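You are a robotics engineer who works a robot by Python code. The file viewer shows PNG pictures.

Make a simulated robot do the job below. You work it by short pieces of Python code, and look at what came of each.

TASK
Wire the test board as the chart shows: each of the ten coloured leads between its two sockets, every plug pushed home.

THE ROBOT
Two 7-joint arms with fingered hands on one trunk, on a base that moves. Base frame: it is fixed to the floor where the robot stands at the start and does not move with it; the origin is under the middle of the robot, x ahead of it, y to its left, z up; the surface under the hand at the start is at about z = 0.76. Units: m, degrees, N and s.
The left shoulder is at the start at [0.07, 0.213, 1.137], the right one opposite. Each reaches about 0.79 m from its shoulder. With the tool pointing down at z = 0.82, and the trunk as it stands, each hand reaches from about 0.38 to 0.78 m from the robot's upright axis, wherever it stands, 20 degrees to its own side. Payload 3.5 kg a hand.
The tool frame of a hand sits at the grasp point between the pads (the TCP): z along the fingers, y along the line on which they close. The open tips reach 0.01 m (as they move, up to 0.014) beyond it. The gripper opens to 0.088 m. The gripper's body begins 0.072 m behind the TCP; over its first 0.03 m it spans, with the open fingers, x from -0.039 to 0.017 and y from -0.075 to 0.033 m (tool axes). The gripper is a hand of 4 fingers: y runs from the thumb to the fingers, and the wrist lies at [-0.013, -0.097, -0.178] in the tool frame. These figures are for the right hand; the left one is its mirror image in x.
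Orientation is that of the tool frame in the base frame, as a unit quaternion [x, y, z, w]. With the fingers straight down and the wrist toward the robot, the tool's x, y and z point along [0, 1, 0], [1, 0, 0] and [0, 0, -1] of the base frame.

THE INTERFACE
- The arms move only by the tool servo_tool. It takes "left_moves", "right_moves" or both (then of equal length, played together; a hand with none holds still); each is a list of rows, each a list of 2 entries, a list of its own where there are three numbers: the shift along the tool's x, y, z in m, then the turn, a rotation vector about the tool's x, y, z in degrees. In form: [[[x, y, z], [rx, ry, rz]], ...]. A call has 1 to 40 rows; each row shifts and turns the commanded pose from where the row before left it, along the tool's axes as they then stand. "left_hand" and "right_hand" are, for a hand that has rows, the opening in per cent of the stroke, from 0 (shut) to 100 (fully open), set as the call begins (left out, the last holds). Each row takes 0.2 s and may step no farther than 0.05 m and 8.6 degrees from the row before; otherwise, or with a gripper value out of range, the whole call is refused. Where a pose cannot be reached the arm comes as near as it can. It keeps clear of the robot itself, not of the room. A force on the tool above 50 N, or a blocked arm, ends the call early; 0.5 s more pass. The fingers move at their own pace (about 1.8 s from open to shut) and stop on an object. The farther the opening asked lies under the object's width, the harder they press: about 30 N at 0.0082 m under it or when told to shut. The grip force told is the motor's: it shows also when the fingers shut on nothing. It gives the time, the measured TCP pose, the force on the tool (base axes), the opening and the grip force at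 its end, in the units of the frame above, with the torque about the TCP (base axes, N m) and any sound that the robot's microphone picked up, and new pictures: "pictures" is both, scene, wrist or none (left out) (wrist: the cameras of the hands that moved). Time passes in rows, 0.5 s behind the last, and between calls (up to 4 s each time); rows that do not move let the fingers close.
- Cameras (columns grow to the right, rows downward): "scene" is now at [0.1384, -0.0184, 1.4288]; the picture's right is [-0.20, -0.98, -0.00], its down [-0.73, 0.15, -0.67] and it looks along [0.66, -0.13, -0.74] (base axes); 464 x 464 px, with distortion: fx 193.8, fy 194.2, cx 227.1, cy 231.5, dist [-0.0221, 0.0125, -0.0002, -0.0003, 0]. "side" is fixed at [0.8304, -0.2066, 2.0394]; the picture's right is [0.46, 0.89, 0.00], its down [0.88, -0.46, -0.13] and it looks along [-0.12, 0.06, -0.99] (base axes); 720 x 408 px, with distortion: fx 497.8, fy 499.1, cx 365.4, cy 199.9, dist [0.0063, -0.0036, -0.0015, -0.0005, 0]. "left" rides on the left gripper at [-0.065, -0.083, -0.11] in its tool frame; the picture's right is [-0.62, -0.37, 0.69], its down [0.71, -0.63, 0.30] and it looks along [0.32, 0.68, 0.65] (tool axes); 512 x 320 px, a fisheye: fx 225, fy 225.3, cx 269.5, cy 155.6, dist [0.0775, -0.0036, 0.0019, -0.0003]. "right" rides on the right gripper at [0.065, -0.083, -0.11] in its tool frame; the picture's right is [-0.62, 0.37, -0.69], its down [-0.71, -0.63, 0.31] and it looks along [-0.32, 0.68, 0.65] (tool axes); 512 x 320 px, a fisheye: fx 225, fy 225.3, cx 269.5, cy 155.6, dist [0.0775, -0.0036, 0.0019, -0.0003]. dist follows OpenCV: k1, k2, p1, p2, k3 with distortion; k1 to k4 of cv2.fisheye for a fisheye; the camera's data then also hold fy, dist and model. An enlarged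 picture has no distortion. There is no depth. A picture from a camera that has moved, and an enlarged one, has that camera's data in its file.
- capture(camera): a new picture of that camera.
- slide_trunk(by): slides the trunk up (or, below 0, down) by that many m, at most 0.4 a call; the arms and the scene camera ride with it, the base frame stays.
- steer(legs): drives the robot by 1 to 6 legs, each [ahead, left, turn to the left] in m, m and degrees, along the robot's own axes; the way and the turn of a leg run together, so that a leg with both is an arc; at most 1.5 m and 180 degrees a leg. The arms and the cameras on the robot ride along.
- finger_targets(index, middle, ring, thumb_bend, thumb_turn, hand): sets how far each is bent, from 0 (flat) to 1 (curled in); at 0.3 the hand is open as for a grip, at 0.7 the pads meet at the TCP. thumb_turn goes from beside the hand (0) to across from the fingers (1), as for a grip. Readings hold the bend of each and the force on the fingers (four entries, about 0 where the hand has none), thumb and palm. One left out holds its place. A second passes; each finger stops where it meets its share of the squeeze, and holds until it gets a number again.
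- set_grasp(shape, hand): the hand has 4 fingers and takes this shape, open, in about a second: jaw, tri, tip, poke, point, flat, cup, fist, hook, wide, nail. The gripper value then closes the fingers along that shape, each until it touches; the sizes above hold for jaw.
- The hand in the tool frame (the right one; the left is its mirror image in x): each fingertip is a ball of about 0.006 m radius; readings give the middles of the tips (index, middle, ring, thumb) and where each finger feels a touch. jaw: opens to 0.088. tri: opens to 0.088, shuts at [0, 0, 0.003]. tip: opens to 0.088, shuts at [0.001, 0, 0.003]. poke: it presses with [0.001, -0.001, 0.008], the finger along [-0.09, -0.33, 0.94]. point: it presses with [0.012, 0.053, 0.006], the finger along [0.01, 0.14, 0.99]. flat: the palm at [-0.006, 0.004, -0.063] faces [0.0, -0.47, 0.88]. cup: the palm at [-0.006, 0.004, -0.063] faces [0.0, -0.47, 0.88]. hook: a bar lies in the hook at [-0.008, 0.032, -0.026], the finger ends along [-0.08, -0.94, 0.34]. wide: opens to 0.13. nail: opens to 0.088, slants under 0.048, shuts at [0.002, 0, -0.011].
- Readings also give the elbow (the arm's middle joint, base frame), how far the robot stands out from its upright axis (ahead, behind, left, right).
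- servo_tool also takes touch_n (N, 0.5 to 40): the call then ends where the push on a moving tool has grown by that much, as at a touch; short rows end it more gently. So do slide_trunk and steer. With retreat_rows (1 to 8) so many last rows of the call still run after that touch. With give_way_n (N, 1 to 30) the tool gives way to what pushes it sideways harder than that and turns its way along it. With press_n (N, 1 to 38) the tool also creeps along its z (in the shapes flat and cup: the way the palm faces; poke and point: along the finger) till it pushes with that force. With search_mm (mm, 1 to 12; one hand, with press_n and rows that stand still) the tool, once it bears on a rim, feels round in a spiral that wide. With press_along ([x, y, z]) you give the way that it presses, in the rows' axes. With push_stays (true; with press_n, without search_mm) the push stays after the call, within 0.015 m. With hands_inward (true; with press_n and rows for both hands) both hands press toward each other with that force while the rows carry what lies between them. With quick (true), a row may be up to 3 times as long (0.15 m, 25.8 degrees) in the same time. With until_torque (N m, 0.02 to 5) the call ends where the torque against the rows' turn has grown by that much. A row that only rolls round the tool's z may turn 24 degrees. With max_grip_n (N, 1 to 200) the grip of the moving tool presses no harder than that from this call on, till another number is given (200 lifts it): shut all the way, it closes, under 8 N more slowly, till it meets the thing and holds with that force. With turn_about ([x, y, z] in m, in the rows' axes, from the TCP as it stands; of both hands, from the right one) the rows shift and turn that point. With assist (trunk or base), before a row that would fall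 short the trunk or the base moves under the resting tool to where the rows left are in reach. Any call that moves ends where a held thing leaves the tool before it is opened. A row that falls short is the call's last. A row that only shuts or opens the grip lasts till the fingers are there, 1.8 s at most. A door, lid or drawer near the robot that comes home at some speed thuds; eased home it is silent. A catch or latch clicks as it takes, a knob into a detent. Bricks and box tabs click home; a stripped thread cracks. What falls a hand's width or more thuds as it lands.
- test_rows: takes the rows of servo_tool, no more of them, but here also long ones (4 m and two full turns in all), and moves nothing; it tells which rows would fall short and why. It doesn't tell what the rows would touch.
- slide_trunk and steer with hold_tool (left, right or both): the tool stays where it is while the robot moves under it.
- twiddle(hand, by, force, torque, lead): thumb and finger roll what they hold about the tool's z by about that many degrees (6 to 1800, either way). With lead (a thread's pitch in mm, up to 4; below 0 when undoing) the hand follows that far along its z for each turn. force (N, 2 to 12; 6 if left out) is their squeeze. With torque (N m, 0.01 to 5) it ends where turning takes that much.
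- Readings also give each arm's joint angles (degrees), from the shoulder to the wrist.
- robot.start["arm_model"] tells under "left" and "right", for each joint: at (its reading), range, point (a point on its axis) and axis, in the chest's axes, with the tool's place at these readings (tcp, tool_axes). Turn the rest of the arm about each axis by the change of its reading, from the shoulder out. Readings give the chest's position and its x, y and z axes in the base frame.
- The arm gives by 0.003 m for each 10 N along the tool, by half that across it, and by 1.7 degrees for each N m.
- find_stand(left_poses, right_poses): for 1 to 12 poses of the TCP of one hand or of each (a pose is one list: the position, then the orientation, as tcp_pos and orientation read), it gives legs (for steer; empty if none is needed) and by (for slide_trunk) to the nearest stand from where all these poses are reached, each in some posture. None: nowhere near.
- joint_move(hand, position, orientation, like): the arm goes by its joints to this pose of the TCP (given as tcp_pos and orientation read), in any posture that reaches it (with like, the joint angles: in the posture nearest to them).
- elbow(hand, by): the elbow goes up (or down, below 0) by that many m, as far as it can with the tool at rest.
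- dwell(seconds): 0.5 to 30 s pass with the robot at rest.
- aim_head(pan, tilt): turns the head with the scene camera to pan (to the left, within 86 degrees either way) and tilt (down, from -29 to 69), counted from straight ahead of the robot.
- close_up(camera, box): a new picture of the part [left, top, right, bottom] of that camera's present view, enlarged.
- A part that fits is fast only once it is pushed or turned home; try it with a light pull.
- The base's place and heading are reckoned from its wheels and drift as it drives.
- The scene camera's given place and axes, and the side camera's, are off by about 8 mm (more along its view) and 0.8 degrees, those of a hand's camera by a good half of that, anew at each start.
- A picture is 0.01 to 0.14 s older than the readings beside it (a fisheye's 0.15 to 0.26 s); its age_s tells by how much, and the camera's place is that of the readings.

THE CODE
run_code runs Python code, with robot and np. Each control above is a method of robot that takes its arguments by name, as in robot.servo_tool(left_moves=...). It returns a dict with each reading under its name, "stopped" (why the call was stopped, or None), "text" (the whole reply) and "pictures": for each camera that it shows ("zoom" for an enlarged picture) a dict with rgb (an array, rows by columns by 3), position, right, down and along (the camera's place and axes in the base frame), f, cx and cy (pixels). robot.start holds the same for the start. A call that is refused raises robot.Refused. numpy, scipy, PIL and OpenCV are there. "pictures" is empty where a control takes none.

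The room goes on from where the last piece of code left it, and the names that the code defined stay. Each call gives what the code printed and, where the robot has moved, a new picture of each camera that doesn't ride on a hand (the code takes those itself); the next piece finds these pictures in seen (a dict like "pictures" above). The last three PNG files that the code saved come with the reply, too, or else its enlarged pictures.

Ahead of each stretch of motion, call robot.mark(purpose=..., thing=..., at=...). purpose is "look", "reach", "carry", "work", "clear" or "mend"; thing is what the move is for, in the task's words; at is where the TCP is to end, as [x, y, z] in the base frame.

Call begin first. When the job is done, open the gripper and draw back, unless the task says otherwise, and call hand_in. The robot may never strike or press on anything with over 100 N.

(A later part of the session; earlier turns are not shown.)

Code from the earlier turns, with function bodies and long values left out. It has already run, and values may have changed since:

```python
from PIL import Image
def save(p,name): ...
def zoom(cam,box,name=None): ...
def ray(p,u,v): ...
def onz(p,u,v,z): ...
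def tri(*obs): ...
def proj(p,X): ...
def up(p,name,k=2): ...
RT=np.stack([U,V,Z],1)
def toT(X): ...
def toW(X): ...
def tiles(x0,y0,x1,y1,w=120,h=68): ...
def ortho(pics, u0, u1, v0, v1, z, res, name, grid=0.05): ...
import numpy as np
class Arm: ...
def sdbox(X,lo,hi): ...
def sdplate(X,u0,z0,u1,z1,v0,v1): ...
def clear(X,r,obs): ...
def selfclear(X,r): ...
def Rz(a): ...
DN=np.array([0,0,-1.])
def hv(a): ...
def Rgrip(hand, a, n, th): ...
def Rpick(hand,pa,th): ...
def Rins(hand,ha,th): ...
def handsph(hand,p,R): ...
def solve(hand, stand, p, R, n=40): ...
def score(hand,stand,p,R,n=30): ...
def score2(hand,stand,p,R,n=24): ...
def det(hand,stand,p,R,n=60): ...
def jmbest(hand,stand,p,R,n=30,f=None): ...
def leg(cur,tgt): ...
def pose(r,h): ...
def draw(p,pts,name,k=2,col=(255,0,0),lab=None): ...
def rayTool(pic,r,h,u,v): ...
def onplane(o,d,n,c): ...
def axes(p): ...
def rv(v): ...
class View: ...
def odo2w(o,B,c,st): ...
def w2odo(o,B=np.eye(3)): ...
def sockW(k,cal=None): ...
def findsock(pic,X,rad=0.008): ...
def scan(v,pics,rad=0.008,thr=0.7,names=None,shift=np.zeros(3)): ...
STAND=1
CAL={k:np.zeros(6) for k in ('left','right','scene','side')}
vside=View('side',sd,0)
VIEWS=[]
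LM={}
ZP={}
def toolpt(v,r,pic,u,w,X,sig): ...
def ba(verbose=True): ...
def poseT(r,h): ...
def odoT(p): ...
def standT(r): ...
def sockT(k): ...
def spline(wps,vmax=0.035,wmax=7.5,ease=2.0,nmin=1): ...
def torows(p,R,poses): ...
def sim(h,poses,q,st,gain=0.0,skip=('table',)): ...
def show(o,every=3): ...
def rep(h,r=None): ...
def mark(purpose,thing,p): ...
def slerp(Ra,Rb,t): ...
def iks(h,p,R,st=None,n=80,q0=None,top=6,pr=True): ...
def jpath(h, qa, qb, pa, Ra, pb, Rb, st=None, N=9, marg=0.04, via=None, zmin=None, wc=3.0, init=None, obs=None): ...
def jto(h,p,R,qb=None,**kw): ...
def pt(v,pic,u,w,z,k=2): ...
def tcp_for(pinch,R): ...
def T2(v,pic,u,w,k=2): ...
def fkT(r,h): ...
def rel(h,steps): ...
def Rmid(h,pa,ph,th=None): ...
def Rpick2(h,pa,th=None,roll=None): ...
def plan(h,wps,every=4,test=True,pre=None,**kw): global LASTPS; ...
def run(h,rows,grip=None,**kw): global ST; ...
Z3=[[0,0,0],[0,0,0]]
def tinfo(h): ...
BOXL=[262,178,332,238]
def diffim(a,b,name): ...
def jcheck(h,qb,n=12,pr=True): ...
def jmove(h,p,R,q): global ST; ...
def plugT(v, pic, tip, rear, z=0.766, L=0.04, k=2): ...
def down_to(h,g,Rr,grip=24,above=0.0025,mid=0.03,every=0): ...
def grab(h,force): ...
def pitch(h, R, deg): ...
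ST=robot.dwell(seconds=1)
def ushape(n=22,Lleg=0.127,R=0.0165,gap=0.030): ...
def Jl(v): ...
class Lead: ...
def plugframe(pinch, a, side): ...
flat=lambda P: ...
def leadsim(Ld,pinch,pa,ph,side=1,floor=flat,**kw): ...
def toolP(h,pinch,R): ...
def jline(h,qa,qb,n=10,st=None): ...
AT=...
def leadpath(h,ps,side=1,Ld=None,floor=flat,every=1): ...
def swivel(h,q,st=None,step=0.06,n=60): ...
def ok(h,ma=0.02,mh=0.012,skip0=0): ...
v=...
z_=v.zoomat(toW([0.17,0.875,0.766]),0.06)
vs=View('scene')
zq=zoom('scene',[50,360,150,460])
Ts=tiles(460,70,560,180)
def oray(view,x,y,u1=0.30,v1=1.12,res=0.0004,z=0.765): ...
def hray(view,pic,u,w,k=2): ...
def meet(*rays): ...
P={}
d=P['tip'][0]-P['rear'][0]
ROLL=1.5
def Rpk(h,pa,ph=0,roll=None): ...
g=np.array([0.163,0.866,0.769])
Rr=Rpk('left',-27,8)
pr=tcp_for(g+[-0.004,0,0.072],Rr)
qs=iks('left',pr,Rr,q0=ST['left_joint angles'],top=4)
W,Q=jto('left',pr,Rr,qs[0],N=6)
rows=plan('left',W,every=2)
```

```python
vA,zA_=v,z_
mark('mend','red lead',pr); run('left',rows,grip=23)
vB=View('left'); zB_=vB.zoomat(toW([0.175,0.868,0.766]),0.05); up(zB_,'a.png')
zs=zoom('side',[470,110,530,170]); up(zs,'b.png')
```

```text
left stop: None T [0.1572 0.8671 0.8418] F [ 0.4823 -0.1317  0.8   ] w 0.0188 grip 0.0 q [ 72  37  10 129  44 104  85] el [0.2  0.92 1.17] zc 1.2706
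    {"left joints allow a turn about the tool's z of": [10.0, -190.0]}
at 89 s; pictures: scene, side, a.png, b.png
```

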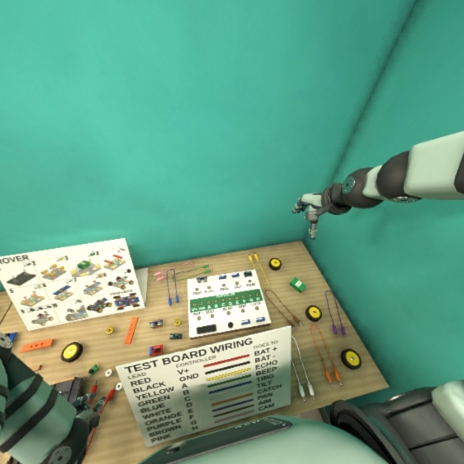

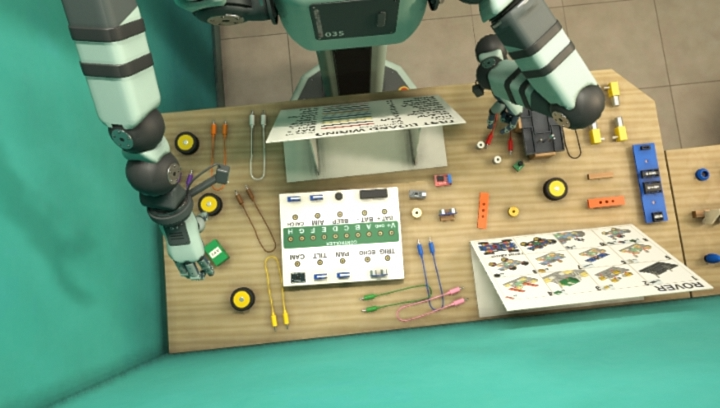

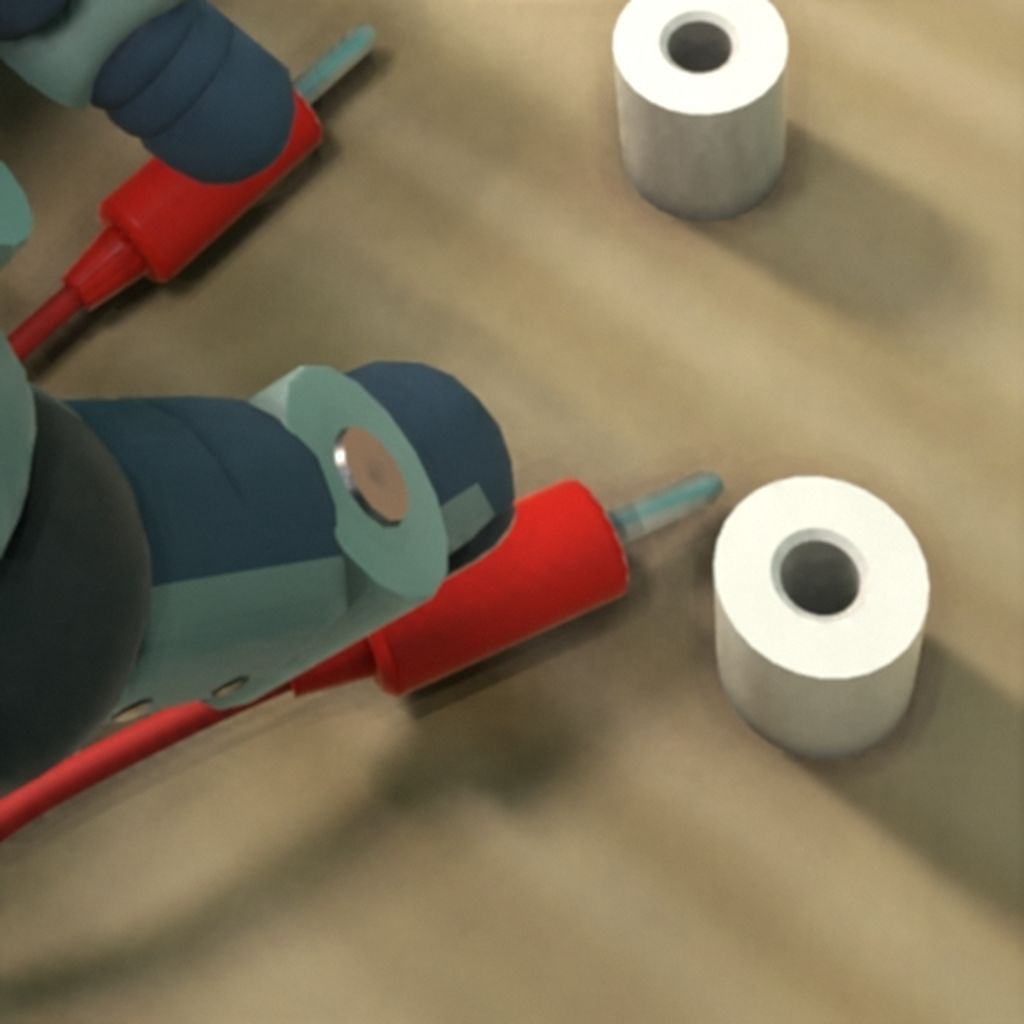

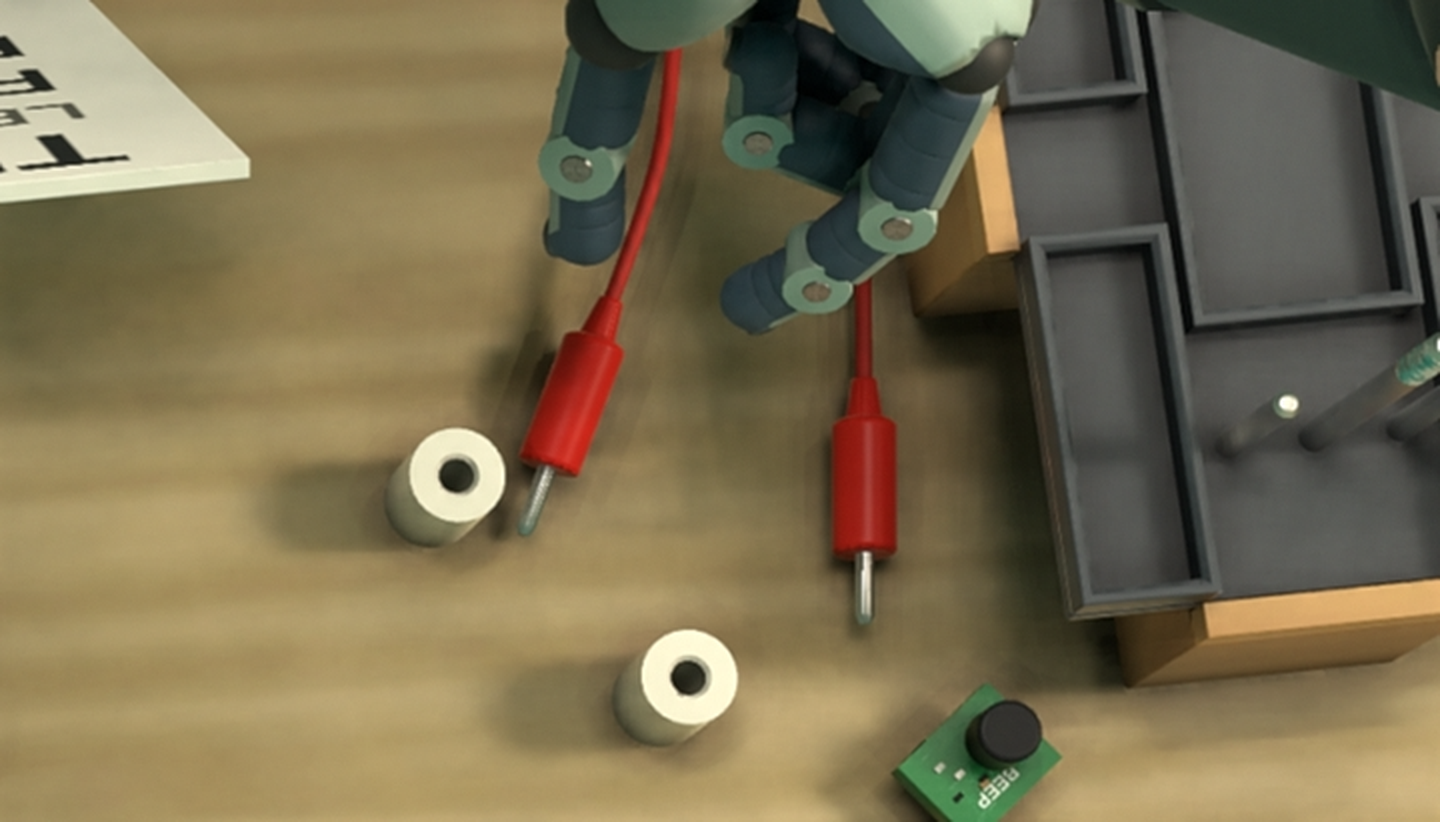

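```python
def addk(view,pic,name,u,w,sig=1.0,k=2): view.add(pic,name,(u+0.5)/k-0.5,(w+0.5)/k-0.5,sig)
obsA=dict(sp1=(509,88),sp2=(782,548),r_tip2=(247,90),r_rear2=(163,324),r_tip1=(697,397),r_rear1=(452,598),r_face1=(604,471))
obsB=dict(sp1=(699,42),sp2=(819,572),r_tip2=(372,30),r_rear2=(132,244),r_tip1=(722,482),r_face1=(603,530))
obsS=dict(sp1=(690,677),sp2=(458,474),r_tip2=(864,624),r_rear2=(864,416),r_tip1=(525,534),r_rear1=(594,338),r_face1=(549,466))
for vw,pic,ob in ((vA,zA_,obsA),(vB,zB_,obsB),(vside,zs,obsS)):
    for n,(u,w) in ob.items(): addk(vw,pic,n,u,w,1.2)
for n in obsA: LM[n]=toW(meet(hray(vA,zA_,*obsA[n]),hray(vside,zs,*obsS[n]))[0])
for n in obsA: LM[n][2]=0.77
ZP['r_rear2']=(-0.034,0.001)
VIEWS+= [vA,vB]
toolpt(vB,ST,zB_,222/2,112/2,ST['left_fingertips'][0],0.001)
ba()
for n in obsA: print(n,toT(LM[n]))
d=toT(LM['r_tip1'])-toT(LM['r_rear1']); print(np.linalg.norm(d),np.degrees(np.arctan2(d[1],d[0])),np.degrees(np.arcsin(d[2]/np.linalg.norm(d))))
```

```text
side 0 27 rms 0.60 worst r_rear2 1.7 [-0. -0.  0.] [-0. -0. -0.]
scene 1 20 rms 0.22 worst BEEP 0.5 [ 0.1755 -0.0046 -0.0681] [-0.0047 -0.0118  0.0012]
left 1 13 rms 0.14 worst PAN 0.2 [-0.0188 -0.3461  0.3414] [-0.0671  0.0033 -0.0274]
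right 1 19 rms 0.14 worst C 0.2 [-0.0157 -0.0486 -0.1381] [-0.015   0.0026 -0.0067]
right 0 5 rms 0.09 worst TRIG 0.2 [-0.0064 -0.0003  0.1051] [ 0.005  -0.017   0.0006]
scene 0 2 rms 0.07 worst TRIG 0.1 [-0.012   0.0188 -0.0183] [0.0038 0.0077 0.0053]
left 1 7 rms 0.63 worst r_rear2 1.0 [-0.4766 -0.2923 -0.1828] [-0.0346  0.0446  0.046 ]
left 1 6 rms 0.42 worst r_tip1 0.7 [ 0.3541  0.6978 -0.0588] [ 0.0415 -0.0218  0.0211]
left [-5.2  0.1  4.3  0.5  4.3 -4.2] +- [0.9 0.9 1.5 3.5 4.2 3.1]
right [0.1 0.7 0.9 0.7 3.6 0.6] +- [1.8 2.  1.9 3.6 3.4 3.1]
scene [-4.4 -1.6 19.9  1.8 -3.4 -0.7] +- [3.  3.  1.8 3.6 3.9 3.2]
side [-0.2 -0.3 -2.7 -5.8  0.8  0.8] +- [4.1 4.4 1.4 3.6 3.5 5.1]
st1 [ 3.7 -2.5 -2. ] +- [1.9 2.9 4.8]
board [ 742.7 -228.8  799.1 -415.7   -0. ] +- [2.2 2.1 1.2 5.1 0.3]
sp1 [0.2242 0.8764 0.7814]
sp2 [0.181  0.8381 0.7807]
r_tip2 [0.2144 0.9157 0.7659]
r_rear2 [0.1752 0.9211 0.7656]
r_tip1 [0.19   0.8535 0.763 ]
r_rear1 [0.1551 0.8707 0.77  ]
r_face1 [0.1779 0.8595 0.7659]
0.03950058255276292 -26.239836984178485 -10.247660533837784
at 89 s; pictures: none, as the robot has not moved
```

```python
def trueT(view,r,h):
    # tool pose of that standstill, corrected by what the picture says
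    p,R=pose(r,h); M=rv(view.d[3:]); p=view.o+view.d[:3]+M@(p-view.o); p,R=odo2w(p,M@R,CAL['st%d'%STAND],STAND); return toT(p),RT.T@R
def planv(h,view,wps,**kw):
    # waypoints are true poses; shift them by the offset between reading and picture
    pt_,Rt=trueT(view,ST,h); p,R=poseT(ST,h); M=R@Rt.T
    return plan(h,[(p+M@(a-pt_),M@b) for a,b in wps],**kw)
a1=d/np.linalg.norm(d); g=toT(LM['r_tip1'])-0.029*a1; print(g)
Rr=Rpk('left',-25,8)
rows=planv('left',vB,[(tcp_for(g+[0,0,0.03],Rr),Rr),(tcp_for(g+[0,0,0.003],Rr),Rr)],every=2,vmax=0.016,ease=2)
if ok('left',0.02,-0.02):
    mark('mend','red lead',tcp_for(g,Rr)); run('left',rows); tinfo('left')
    p,R=poseT(ST,'left'); dn=[float(x) for x in R.T@DN]
    run('left',[Z3]*5,press_n=2,press_along=dn); tinfo('left')
    za=zoom('left',BOXL); up(za,'a.png'); zs=zoom('side',[475,115,520,165]); up(zs,'b.png')
```

```text
[0.1644 0.8661 0.7681]
 0 [0.157 0.868 0.839] [ 72  36  10 128  44 103  86] err 0.000 arm 0.063 chart hand 0.037 chart self 0.12 el [0.21 0.91 1.17]
 2 [0.162 0.867 0.815] [ 68  35  13 123  43 101  86] err 0.000 arm 0.051 chart hand 0.022 chassis self 0.12 el [0.21 0.9  1.15]
 4 [0.162 0.866 0.788] [ 64  31  13 116  42  98  88] err 0.000 arm 0.040 chart hand 0.006 bits self 0.11 el [0.2  0.89 1.13]
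 6 [0.162 0.866 0.774] [ 62  29  13 113  41  97  89] err 0.000 arm 0.035 chart hand -0.006 bits self 0.11 el [0.2  0.88 1.12]
gain 0.0 arm 0.035 chart @6 hand -0.006 bits @6 maxerr 0.000 end q [ 62  29  13 113  41  97  89]
gain 0.02 arm 0.044 chart @6 hand -0.006 bits @6 maxerr 0.000 end q [ 64  26   7 114  28  96  82]
7 rows: every row is in reach
left stop: None T [0.1628 0.866  0.776 ] F [-0.1685 -0.3894  0.5   ] w 0.0188 grip 0.1 q [ 62  30  13 114  40  97  88] el [0.2  0.88 1.12] zc 1.2706
    {"left joints allow a turn about the tool's z of": [30.0, -180.0]}
  pinch [0.1648 0.8647 0.7727] ff [0.1, 0.0, 0.0, 0.0, 0.1, 0.1] tips [-0.0003, 0.0162, 0.0027] [-0.0001, -0.0171, 0.0027] touch None depth None
left stop: None T [0.1641 0.8665 0.7745] F [ 0.7226 -0.4668  0.1   ] w 0.0188 grip 0.0 q [ 62  29  13 113  40  97  88] el [0.2  0.88 1.12] zc 1.2706
    {'left_mean force': [-0.1, 0.11, -0.1], 'right_mean force': [-0.02, -0.08, 0.12], "left joints allow a turn about the tool's z of": [30.0, -180.0]}
  pinch [0.166  0.8652 0.7712] ff [0.0, 0.0, 0.0, 0.0, 0.0, 0.0] tips [-0.0003, 0.0162, 0.0027] [-0.0001, -0.0171, 0.0027] touch None depth None
at 93 s; pictures: scene, side, a.png, b.png
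```

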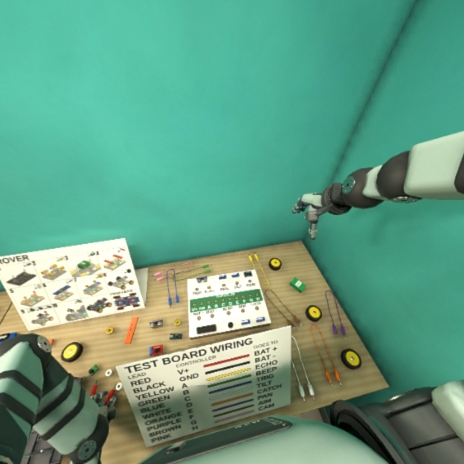

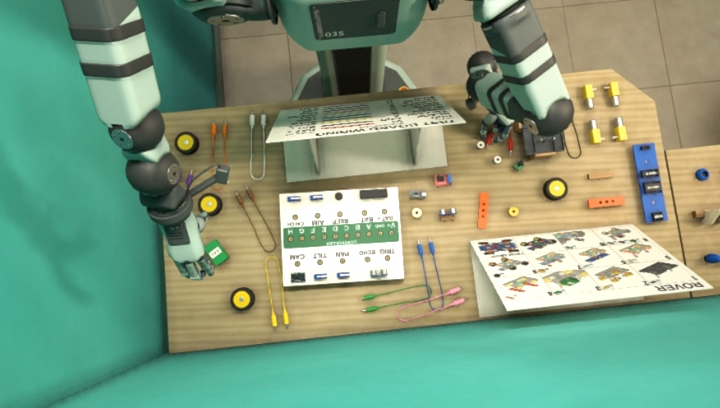

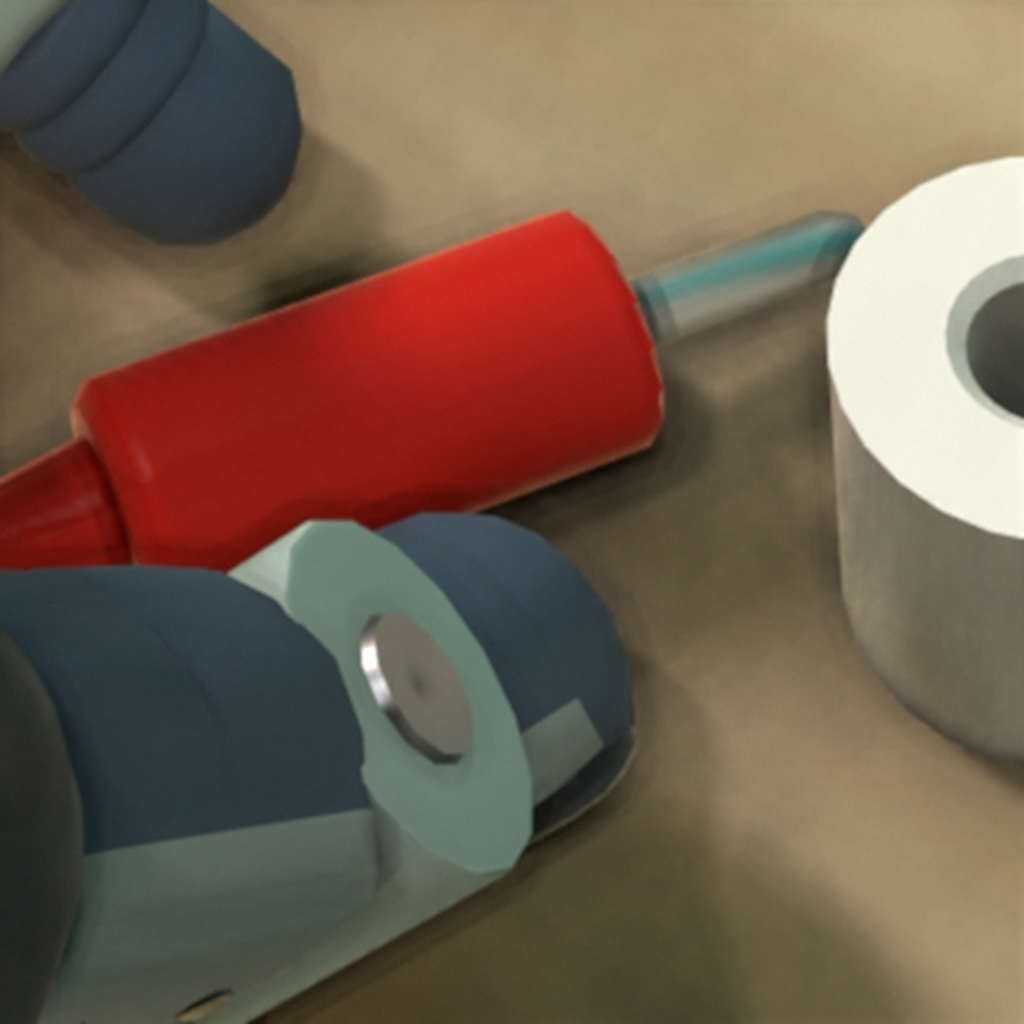

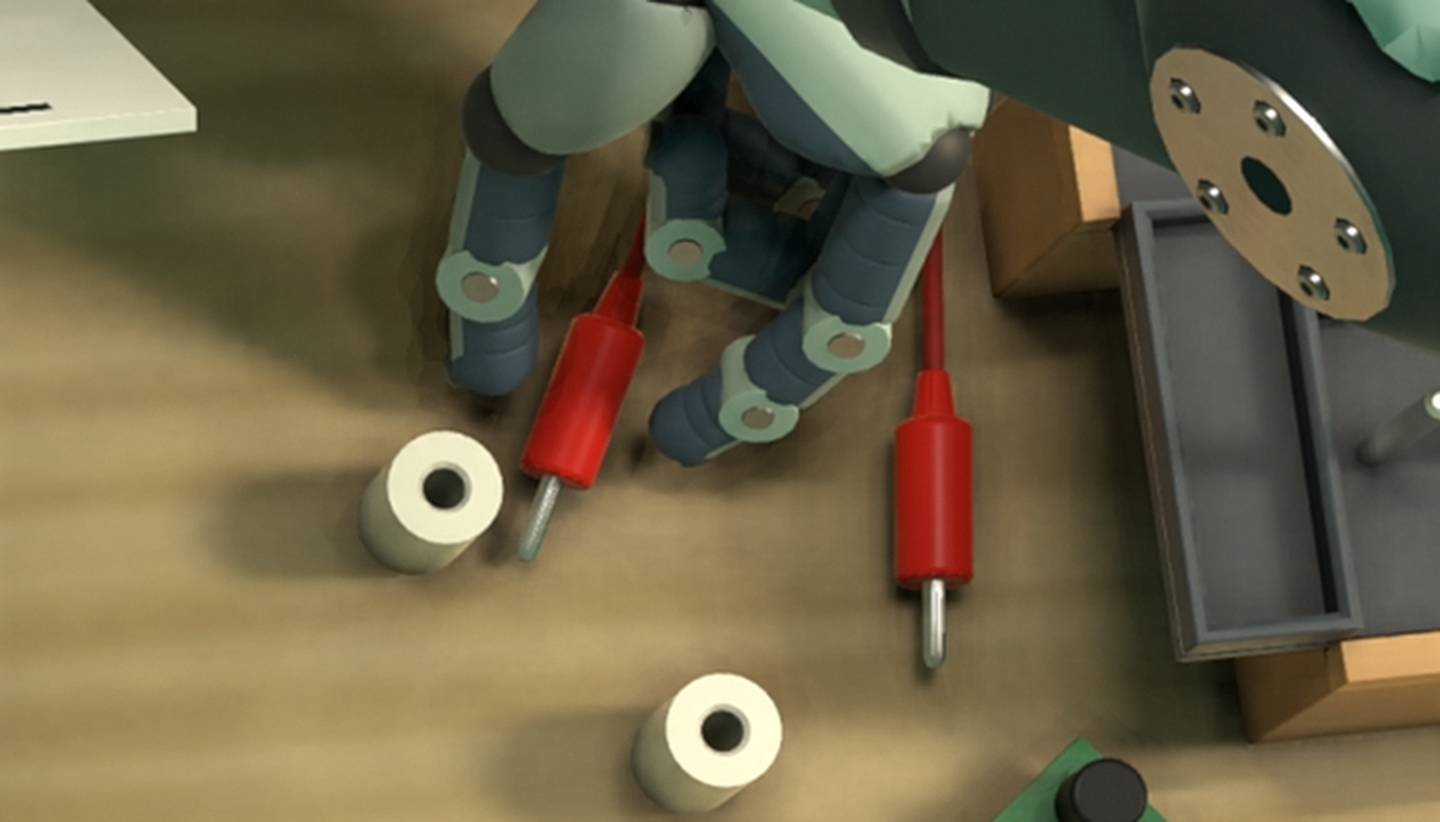

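```python
run('left',rel('left',[[0,0,-0.0015]]*6),touch_n=2); tinfo('left')
run('left',rel('left',[[0,0,0.0014]])+[Z3]*3,grip=12,max_grip_n=5); tinfo('left')
za=zoom('left',BOXL); up(za,'a.png'); zs=zoom('side',[475,115,520,165]); up(zs,'b.png')
```

```text
left stop: stopped in row 5 (left hand): the force on the tool changed by as much as was asked; the commanded pose now lies on the row's line, as far along as the tool got T [0.164  0.8667 0.7697] F [0.3738 0.6858 0.8   ] w 0.019 grip 0.1 q [ 61  29  13 112  39  97  88] el [0.2  0.88 1.12] zc 1.2706
    {'left_touch': [[0.0043, 0.016, 0.0091], None, None, None], "left joints allow a turn about the tool's z of": [40.0, -180.0], 'stopped in row 5 (left hand)': "the force on the tool changed by as much as was asked; the commanded pose now lies on the row's line, as far along as the tool got"}
  pinch [0.1659 0.8654 0.7664] ff [0.9, 0.1, 0.0, 0.0, 0.2, 0.1] tips [0.0006, 0.0154, 0.003] [-0.0001, -0.0171, 0.0027] touch [[0.0043, 0.016, 0.0091], None, None, None] depth [0.0103, None, None, None]
left stop: None T [0.1633 0.8661 0.7711] F [-0.2053 -0.2964  0.3   ] w 0.0124 grip 4.5 q [ 61  29  13 112  39  97  88] el [0.2  0.88 1.12] zc 1.2706
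    {'left_mean force': [-0.17, 0.0, 0.26], 'left_touch': [[-0.0004, 0.0063, 0.0028], None, None, [0.0, -0.0047, 0.0035]], 'right_mean force': [0.0, 0.1, 0.09], "left joints allow a turn about the tool's z of": [40.0, -180.0]}
  pinch [0.1652 0.8648 0.7678] ff [2.4, 0.1, 0.1, 0.0, 2.4, 0.0] tips [-0.0017, 0.0115, 0.0028] [-0.0004, -0.0102, 0.0024] touch [[-0.0004, 0.0063, 0.0028], None, None, [0.0, -0.0047, 0.0035]] depth [0.0022, None, None, 0.0027]
at 95 s; pictures: scene, side, a.png, b.png
```

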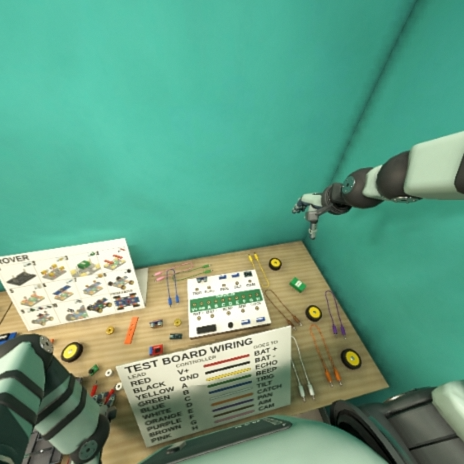

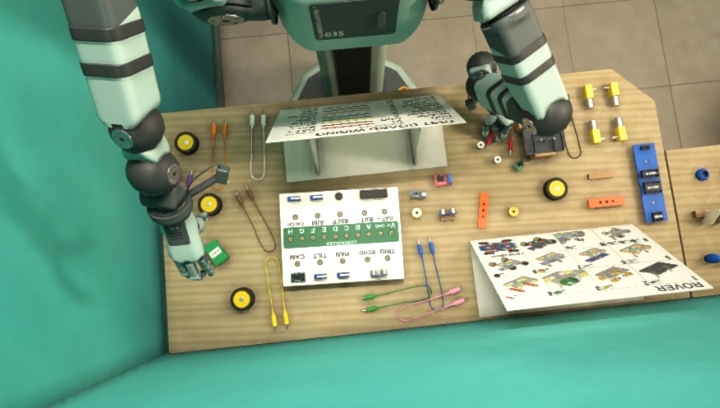

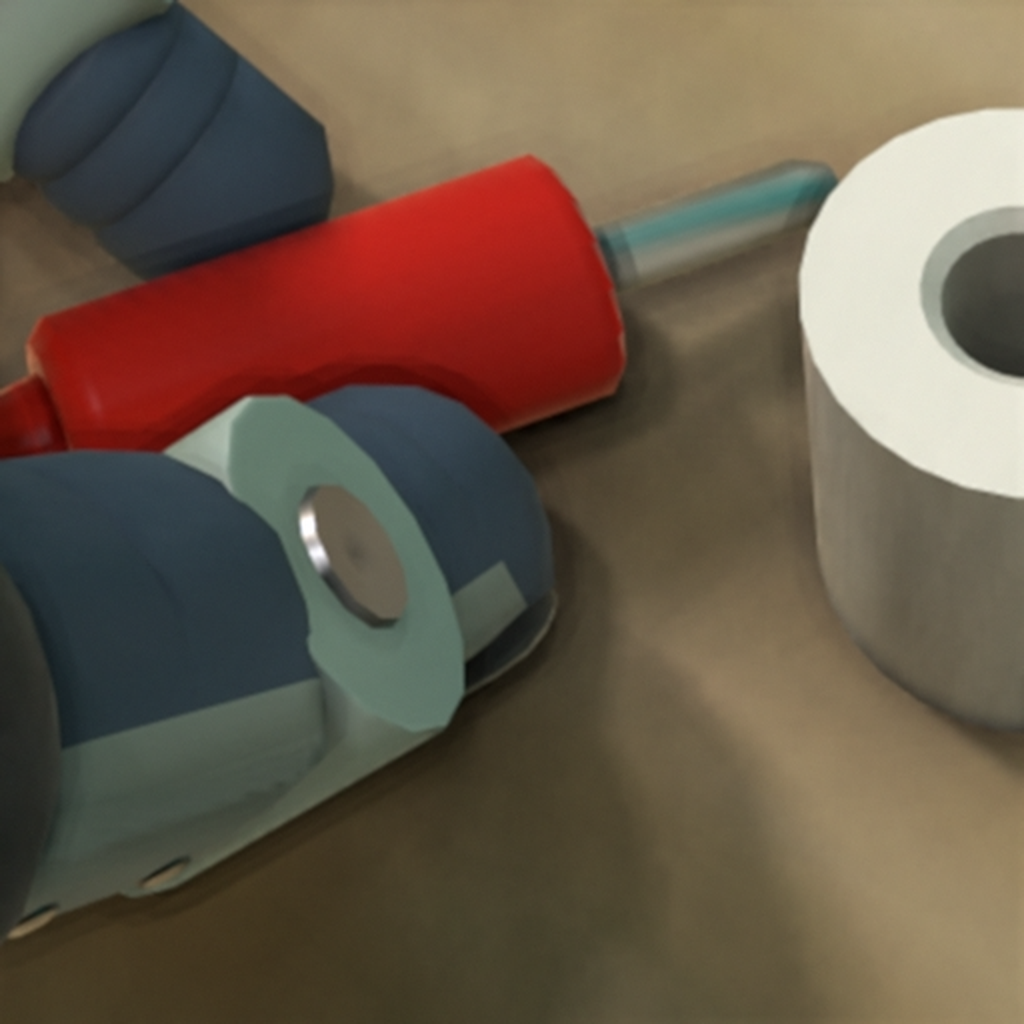

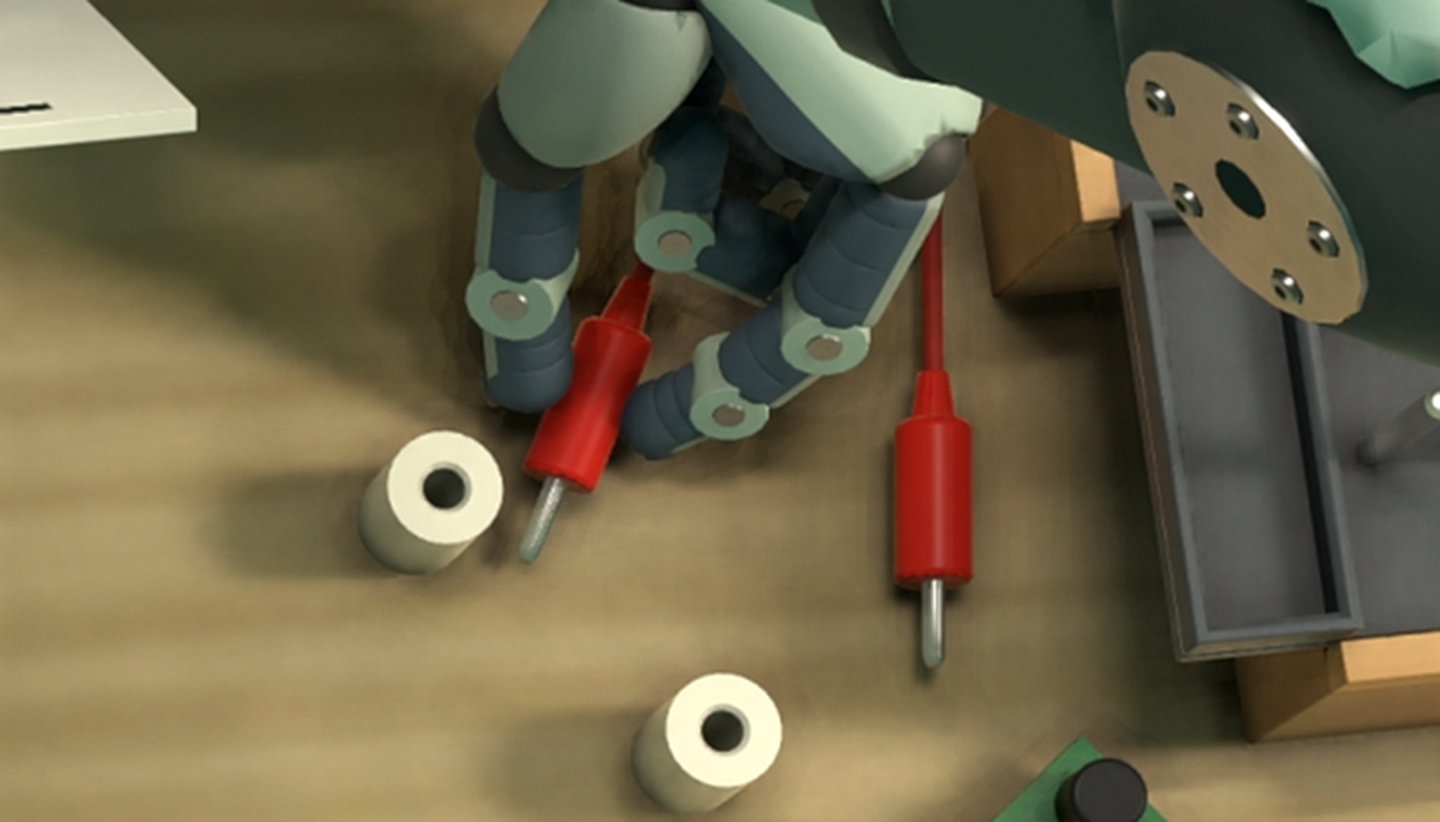

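```python
mark('carry','red lead',poseT(ST,'left')[0]+[0,0,0.008])
run('left',rel('left',[[0,0,0.003],[0,0,0.005]])); tinfo('left'); z1_=zoom('left',BOXL)
run('left',[Z3]*8,grip=0,max_grip_n=10); tinfo('left'); z2_=zoom('left',BOXL)
ST=robot.dwell(seconds=3); rep('left'); tinfo('left'); z3_=zoom('left',BOXL)
Image.fromarray(np.concatenate([z1_['rgb'],z2_['rgb'],z3_['rgb']],1)).save('a.png'); diffim(z1_,z2_,'b.png'); diffim(z2_,z3_,'c.png')
```

```text
left stop: None T [0.1623 0.8669 0.7797] F [-0.0562 -0.1298 -0.4   ] w 0.0109 grip 4.1 q [ 62  30  13 114  39  98  87] el [0.2  0.89 1.13] zc 1.2706
    {'left_touch': [[0.0001, 0.0072, 0.0036], None, None, [0.0006, -0.0053, 0.0026]], "left joints allow a turn about the tool's z of": [30.0, -180.0]}
  pinch [0.1642 0.8656 0.7764] ff [1.1, 0.0, 0.0, 0.0, 1.1, 0.1] tips [0.0003, 0.011, 0.003] [-0.0004, -0.0102, 0.0024] touch [[0.0001, 0.0072, 0.0036], None, None, [0.0006, -0.0053, 0.0026]] depth [0.0032, None, None, 0.0023]
left stop: None T [0.1624 0.8669 0.7795] F [ 0.5753 -0.0949 -0.3   ] w 0.0087 grip 10.2 q [ 62  30  13 114  39  98  87] el [0.2  0.89 1.13] zc 1.2706
    {'left_mean force': [0.04, -0.08, -0.07], 'left_touch': [[0.0, 0.0072, 0.003], None, None, [0.0, -0.0049, 0.003]], 'right_mean force': [0.16, -0.18, -0.04], "left joints allow a turn about the tool's z of": [30.0, -180.0]}
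  pinch [0.1643 0.8656 0.7762] ff [7.5, 0.1, 0.1, 0.0, 7.6, 0.0] tips [-0.0012, 0.0107, 0.0031] [0.0005, -0.0091, 0.002] touch [[0.0, 0.0072, 0.003], None, None, [0.0, -0.0049, 0.003]] depth [0.0026, None, None, 0.0023]
left stop: None T [0.1624 0.8669 0.7795] F [ 0.4087  0.0543 -0.4   ] w 0.0087 grip 10.3 q [ 62  30  13 114  39  98  87] el [0.2  0.89 1.13] zc 1.2706
    {'left_mean force': [0.02, -0.05, -0.08], 'left_touch': [[0.0, 0.0068, 0.0029], None, None, [0.0006, -0.0052, 0.0028]], 'right_mean force': [0.02, -0.14, 0.01]}
  pinch [0.1643 0.8656 0.7762] ff [7.5, 0.0, 0.1, 0.0, 7.6, 0.0] tips [-0.0012, 0.0107, 0.0031] [0.0005, -0.0091, 0.002] touch [[0.0, 0.0068, 0.0029], None, None, [0.0006, -0.0052, 0.0028]] depth [0.0025, None, None, 0.0025]
at 101 s; pictures: scene, side, a.png, b.png, c.png
```

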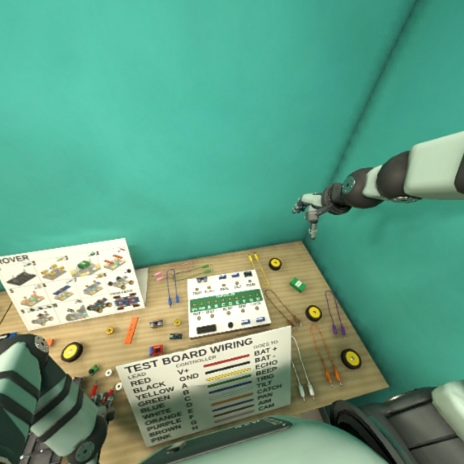

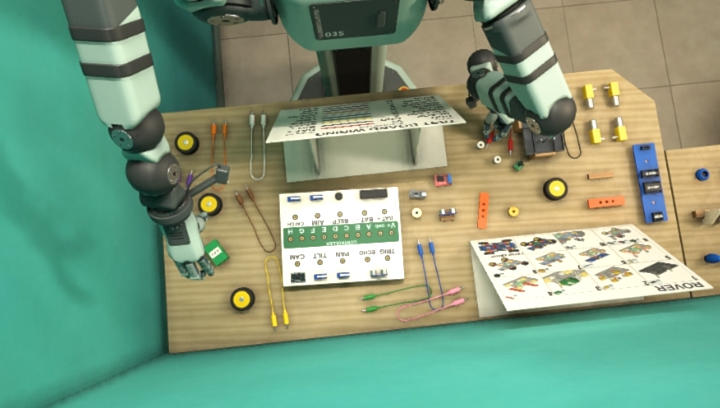

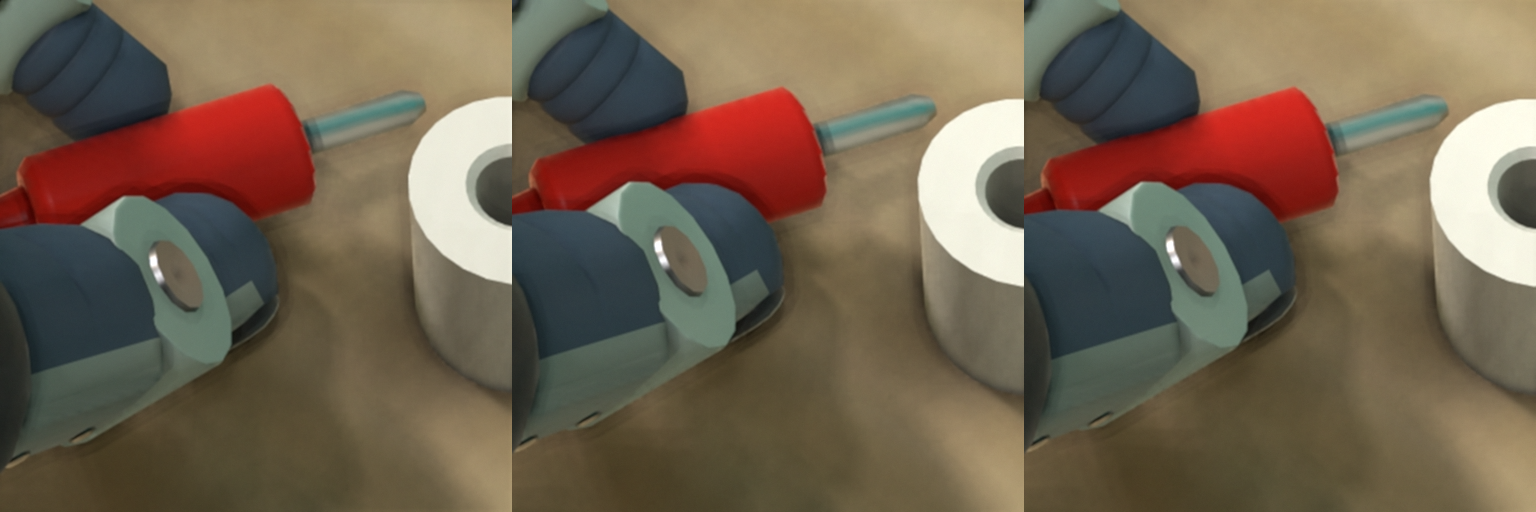

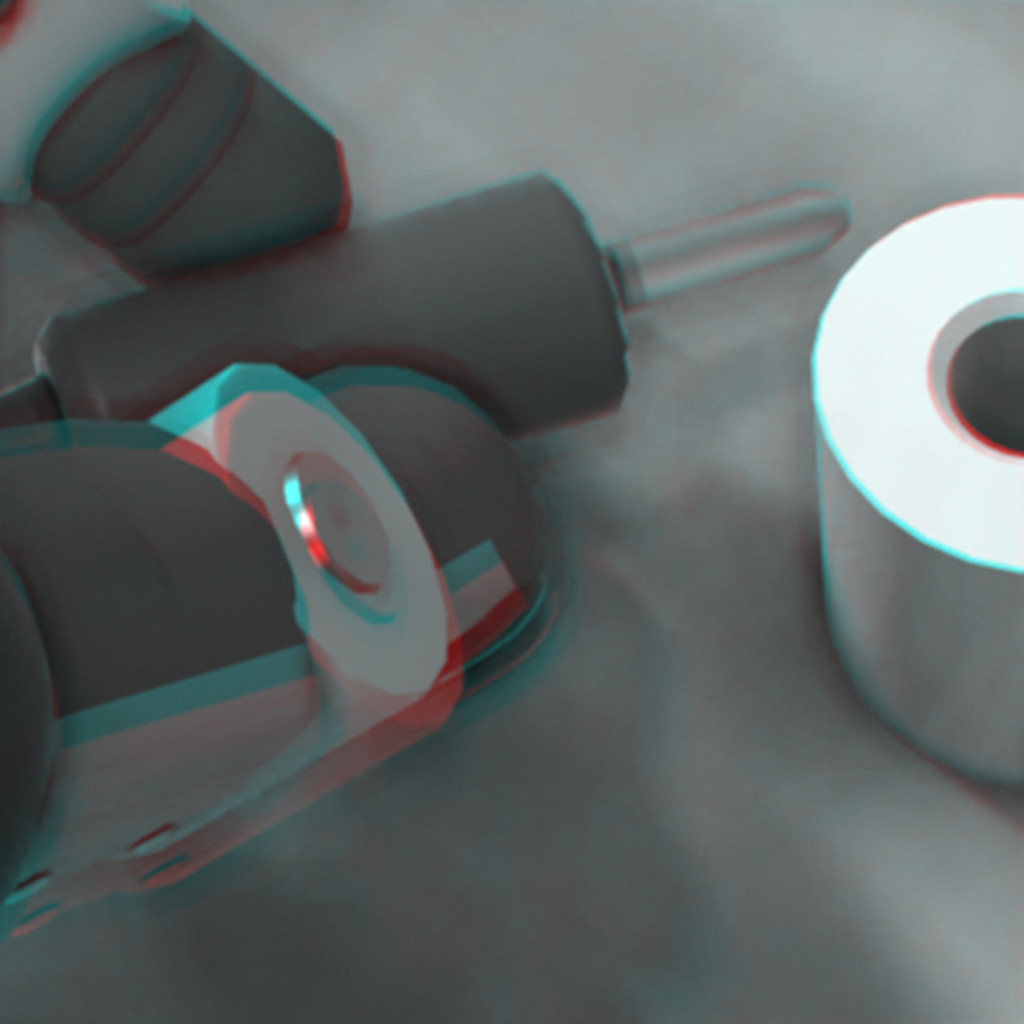

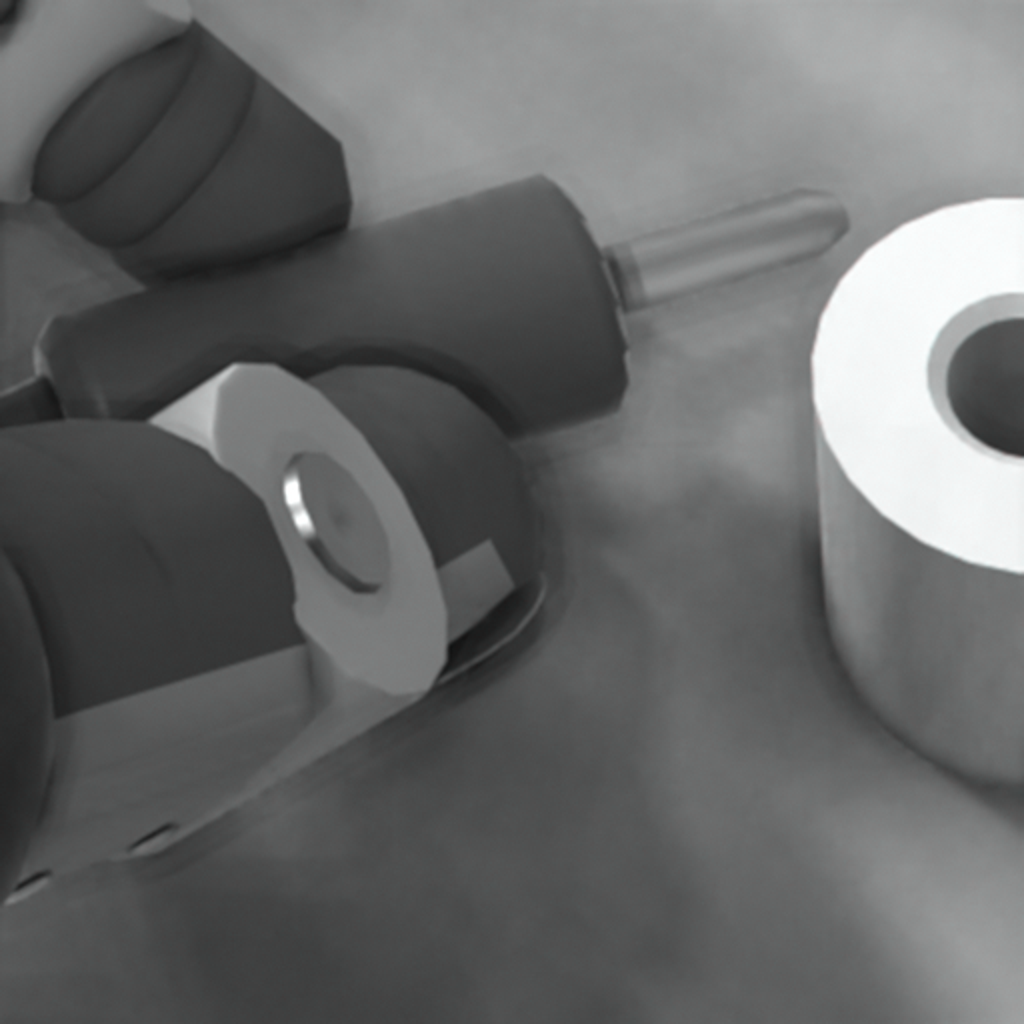

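```python
pe_,Re=toolP('left',[0.185,0.885,0.94],Rmid('left',-8,90))
qs=iks('left',pe_,Re,top=2,q0=[110,20,10,120,50,-10,50])
W,Q=jto('left',pe_,Re,qs[0],level=1.0,via=[(1,np.array([0.165,0.87,0.81])),(3,np.array([0.172,0.88,0.84])),(6,np.array([0.18,0.885,0.885]))],marg=0.03); print(np.round(Q))
rows=plan('left',W,every=3,vmax=0.016,wmax=6,ease=2)
Ld=leadpath('left',LASTPS,every=3)
```

```text
ik [109   1   7 112  56 -30  54] jm 24 cl 0.086 chart self 0.06 [0.27 0.74 1.34]
  ik [110 -15 -10 114  31 -34  62] jm 8 cl 0.086 chart self 0.03 [0.27 0.67 1.34]
jpath cost 0.46 arm 0.039 hand -0.013 self 0.077 end q [107  10  16 110  70 -25  50]
[[ 62.  30.  13. 114.  39.  98.  87.]
 [ 72.  34.  11. 124.  39.  93.  81.]
 [ 82.  37.   9. 129.  40.  84.  75.]
 [ 91.  39.   9. 132.  42.  71.  71.]
 [ 99.  37.   9. 132.  47.  55.  68.]
 [106.  34.  10. 131.  52.  37.  67.]
 [110.  30.  13. 129.  56.  18.  65.]
 [110.  23.  15. 124.  61.   2.  62.]
 [109.  16.  17. 117.  65. -12.  57.]
 [107.  10.  16. 110.  70. -25.  50.]]
 0 [0.163 0.868 0.783] [ 63  30  12 115  40  97  88] err 0.000 arm 0.040 chart hand 0.001 bits self 0.11 el [0.21 0.88 1.13]
 3 [0.166 0.878 0.818] [ 75  36  12 126  44  90  83] err 0.000 arm 0.046 chart hand 0.021 chassis self 0.12 el [0.21 0.91 1.18]
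 6 [0.175 0.888 0.84 ] [ 92  27   2 132  40  67  80] err 0.000 arm 0.038 chart hand 0.037 chassis self 0.12 el [0.25 0.88 1.25]
 9 [0.183 0.897 0.858] [105  22  -1 132  37  41  71] err 0.000 arm 0.053 chart hand 0.041 chassis self 0.11 el [0.26 0.85 1.31]
12 [0.182 0.892 0.884] [112  17   2 129  41  16  68] err 0.000 arm 0.048 chart hand 0.049 chart self 0.09 el [0.26 0.83 1.35]
15 [0.185 0.893 0.909] [112  10   5 123  47  -4  64] err 0.000 arm 0.057 chart hand 0.057 chart self 0.08 el [0.27 0.79 1.36]
18 [0.187 0.888 0.934] [110   2   6 115  53 -24  57] err 0.000 arm 0.078 chart hand 0.065 chart self 0.06 el [0.27 0.75 1.35]
20 [0.188 0.885 0.943] [109   0   6 112  55 -30  55] err 0.000 arm 0.086 chart hand 0.069 chart self 0.06 el [0.27 0.74 1.34]
gain 0.0 arm 0.038 chart @6 hand 0.001 bits @0 maxerr 0.000 end q [109   0   6 112  55 -30  55]
gain 0.02 arm 0.041 chart @0 hand 0.001 bits @0 maxerr 0.000 end q [109   2   7 111  57 -29  54]
21 rows: every row is in reach
 0 [0.163 0.868 0.783] pitch   8 ytilt  -1 M [-0.002 -0.018 -0.001] plug2 [0.181 0.894 0.765] low 0.761
 3 [0.166 0.878 0.818] pitch  16 ytilt  -3 M [-0.005 -0.031 -0.003] plug2 [0.187 0.908 0.765] low 0.764
 6 [0.175 0.888 0.84 ] pitch  29 ytilt  -6 M [-0.006 -0.04  -0.009] plug2 [0.188 0.916 0.766] low 0.762
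 9 [0.183 0.897 0.858] pitch  44 ytilt  -9 M [-0.007 -0.045 -0.016] plug2 [0.186 0.922 0.769] low 0.761
12 [0.182 0.892 0.884] pitch  57 ytilt -10 M [-0.007 -0.046 -0.026] plug2 [0.171 0.92  0.775] low 0.760
15 [0.185 0.893 0.909] pitch  71 ytilt  -6 M [-0.007 -0.043 -0.035] plug2 [0.154 0.937 0.784] low 0.760
18 [0.187 0.888 0.934] pitch  86 ytilt  -1 M [-0.004 -0.027 -0.058] plug2 [0.168 0.953 0.787] low 0.760
20 [0.188 0.885 0.943] pitch  90 ytilt   0 M [-0.    -0.    -0.068] plug2 [0.194 0.951 0.787] low 0.761
at 101 s; pictures: scene, side
```

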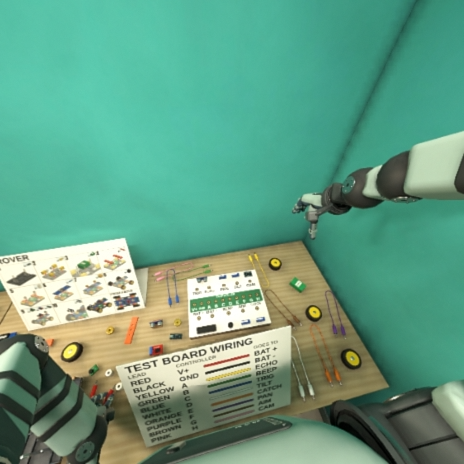

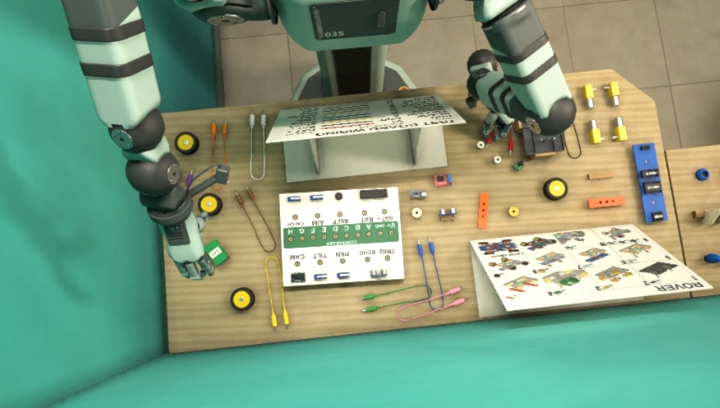

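```python
mark('carry','red lead',LASTPS[10][0]); run('left',rows[:11]); rest=rows[11:]; tinfo('left')
z4_=zoom('left',BOXL); diffim(z3_,z4_,'a.png'); v=View('left'); up(v.full,'b.png')
```

```text
left stop: None T [0.184  0.8968 0.8665] F [ 0.093   0.0368 -1.3   ] w 0.0088 grip 10.1 q [106  28   7 130  46  33  68] el [0.24 0.88 1.32] zc 1.273
    {'left_touch': [[-0.0004, 0.0068, 0.0029], None, None, [0.0003, -0.0059, 0.0026]], "left joints allow a turn about the tool's z of": [20.0, -170.0]}
  pinch [0.1834 0.8961 0.8626] ff [7.8, 0.0, 0.1, 0.0, 7.8, 0.0] tips [-0.0012, 0.0107, 0.0031] [0.0005, -0.0091, 0.002] touch [[-0.0004, 0.0068, 0.0029], None, None, [0.0003, -0.0059, 0.0026]] depth [0.004, None, None, 0.0016]
at 105 s; pictures: scene, side, a.png, b.png
```

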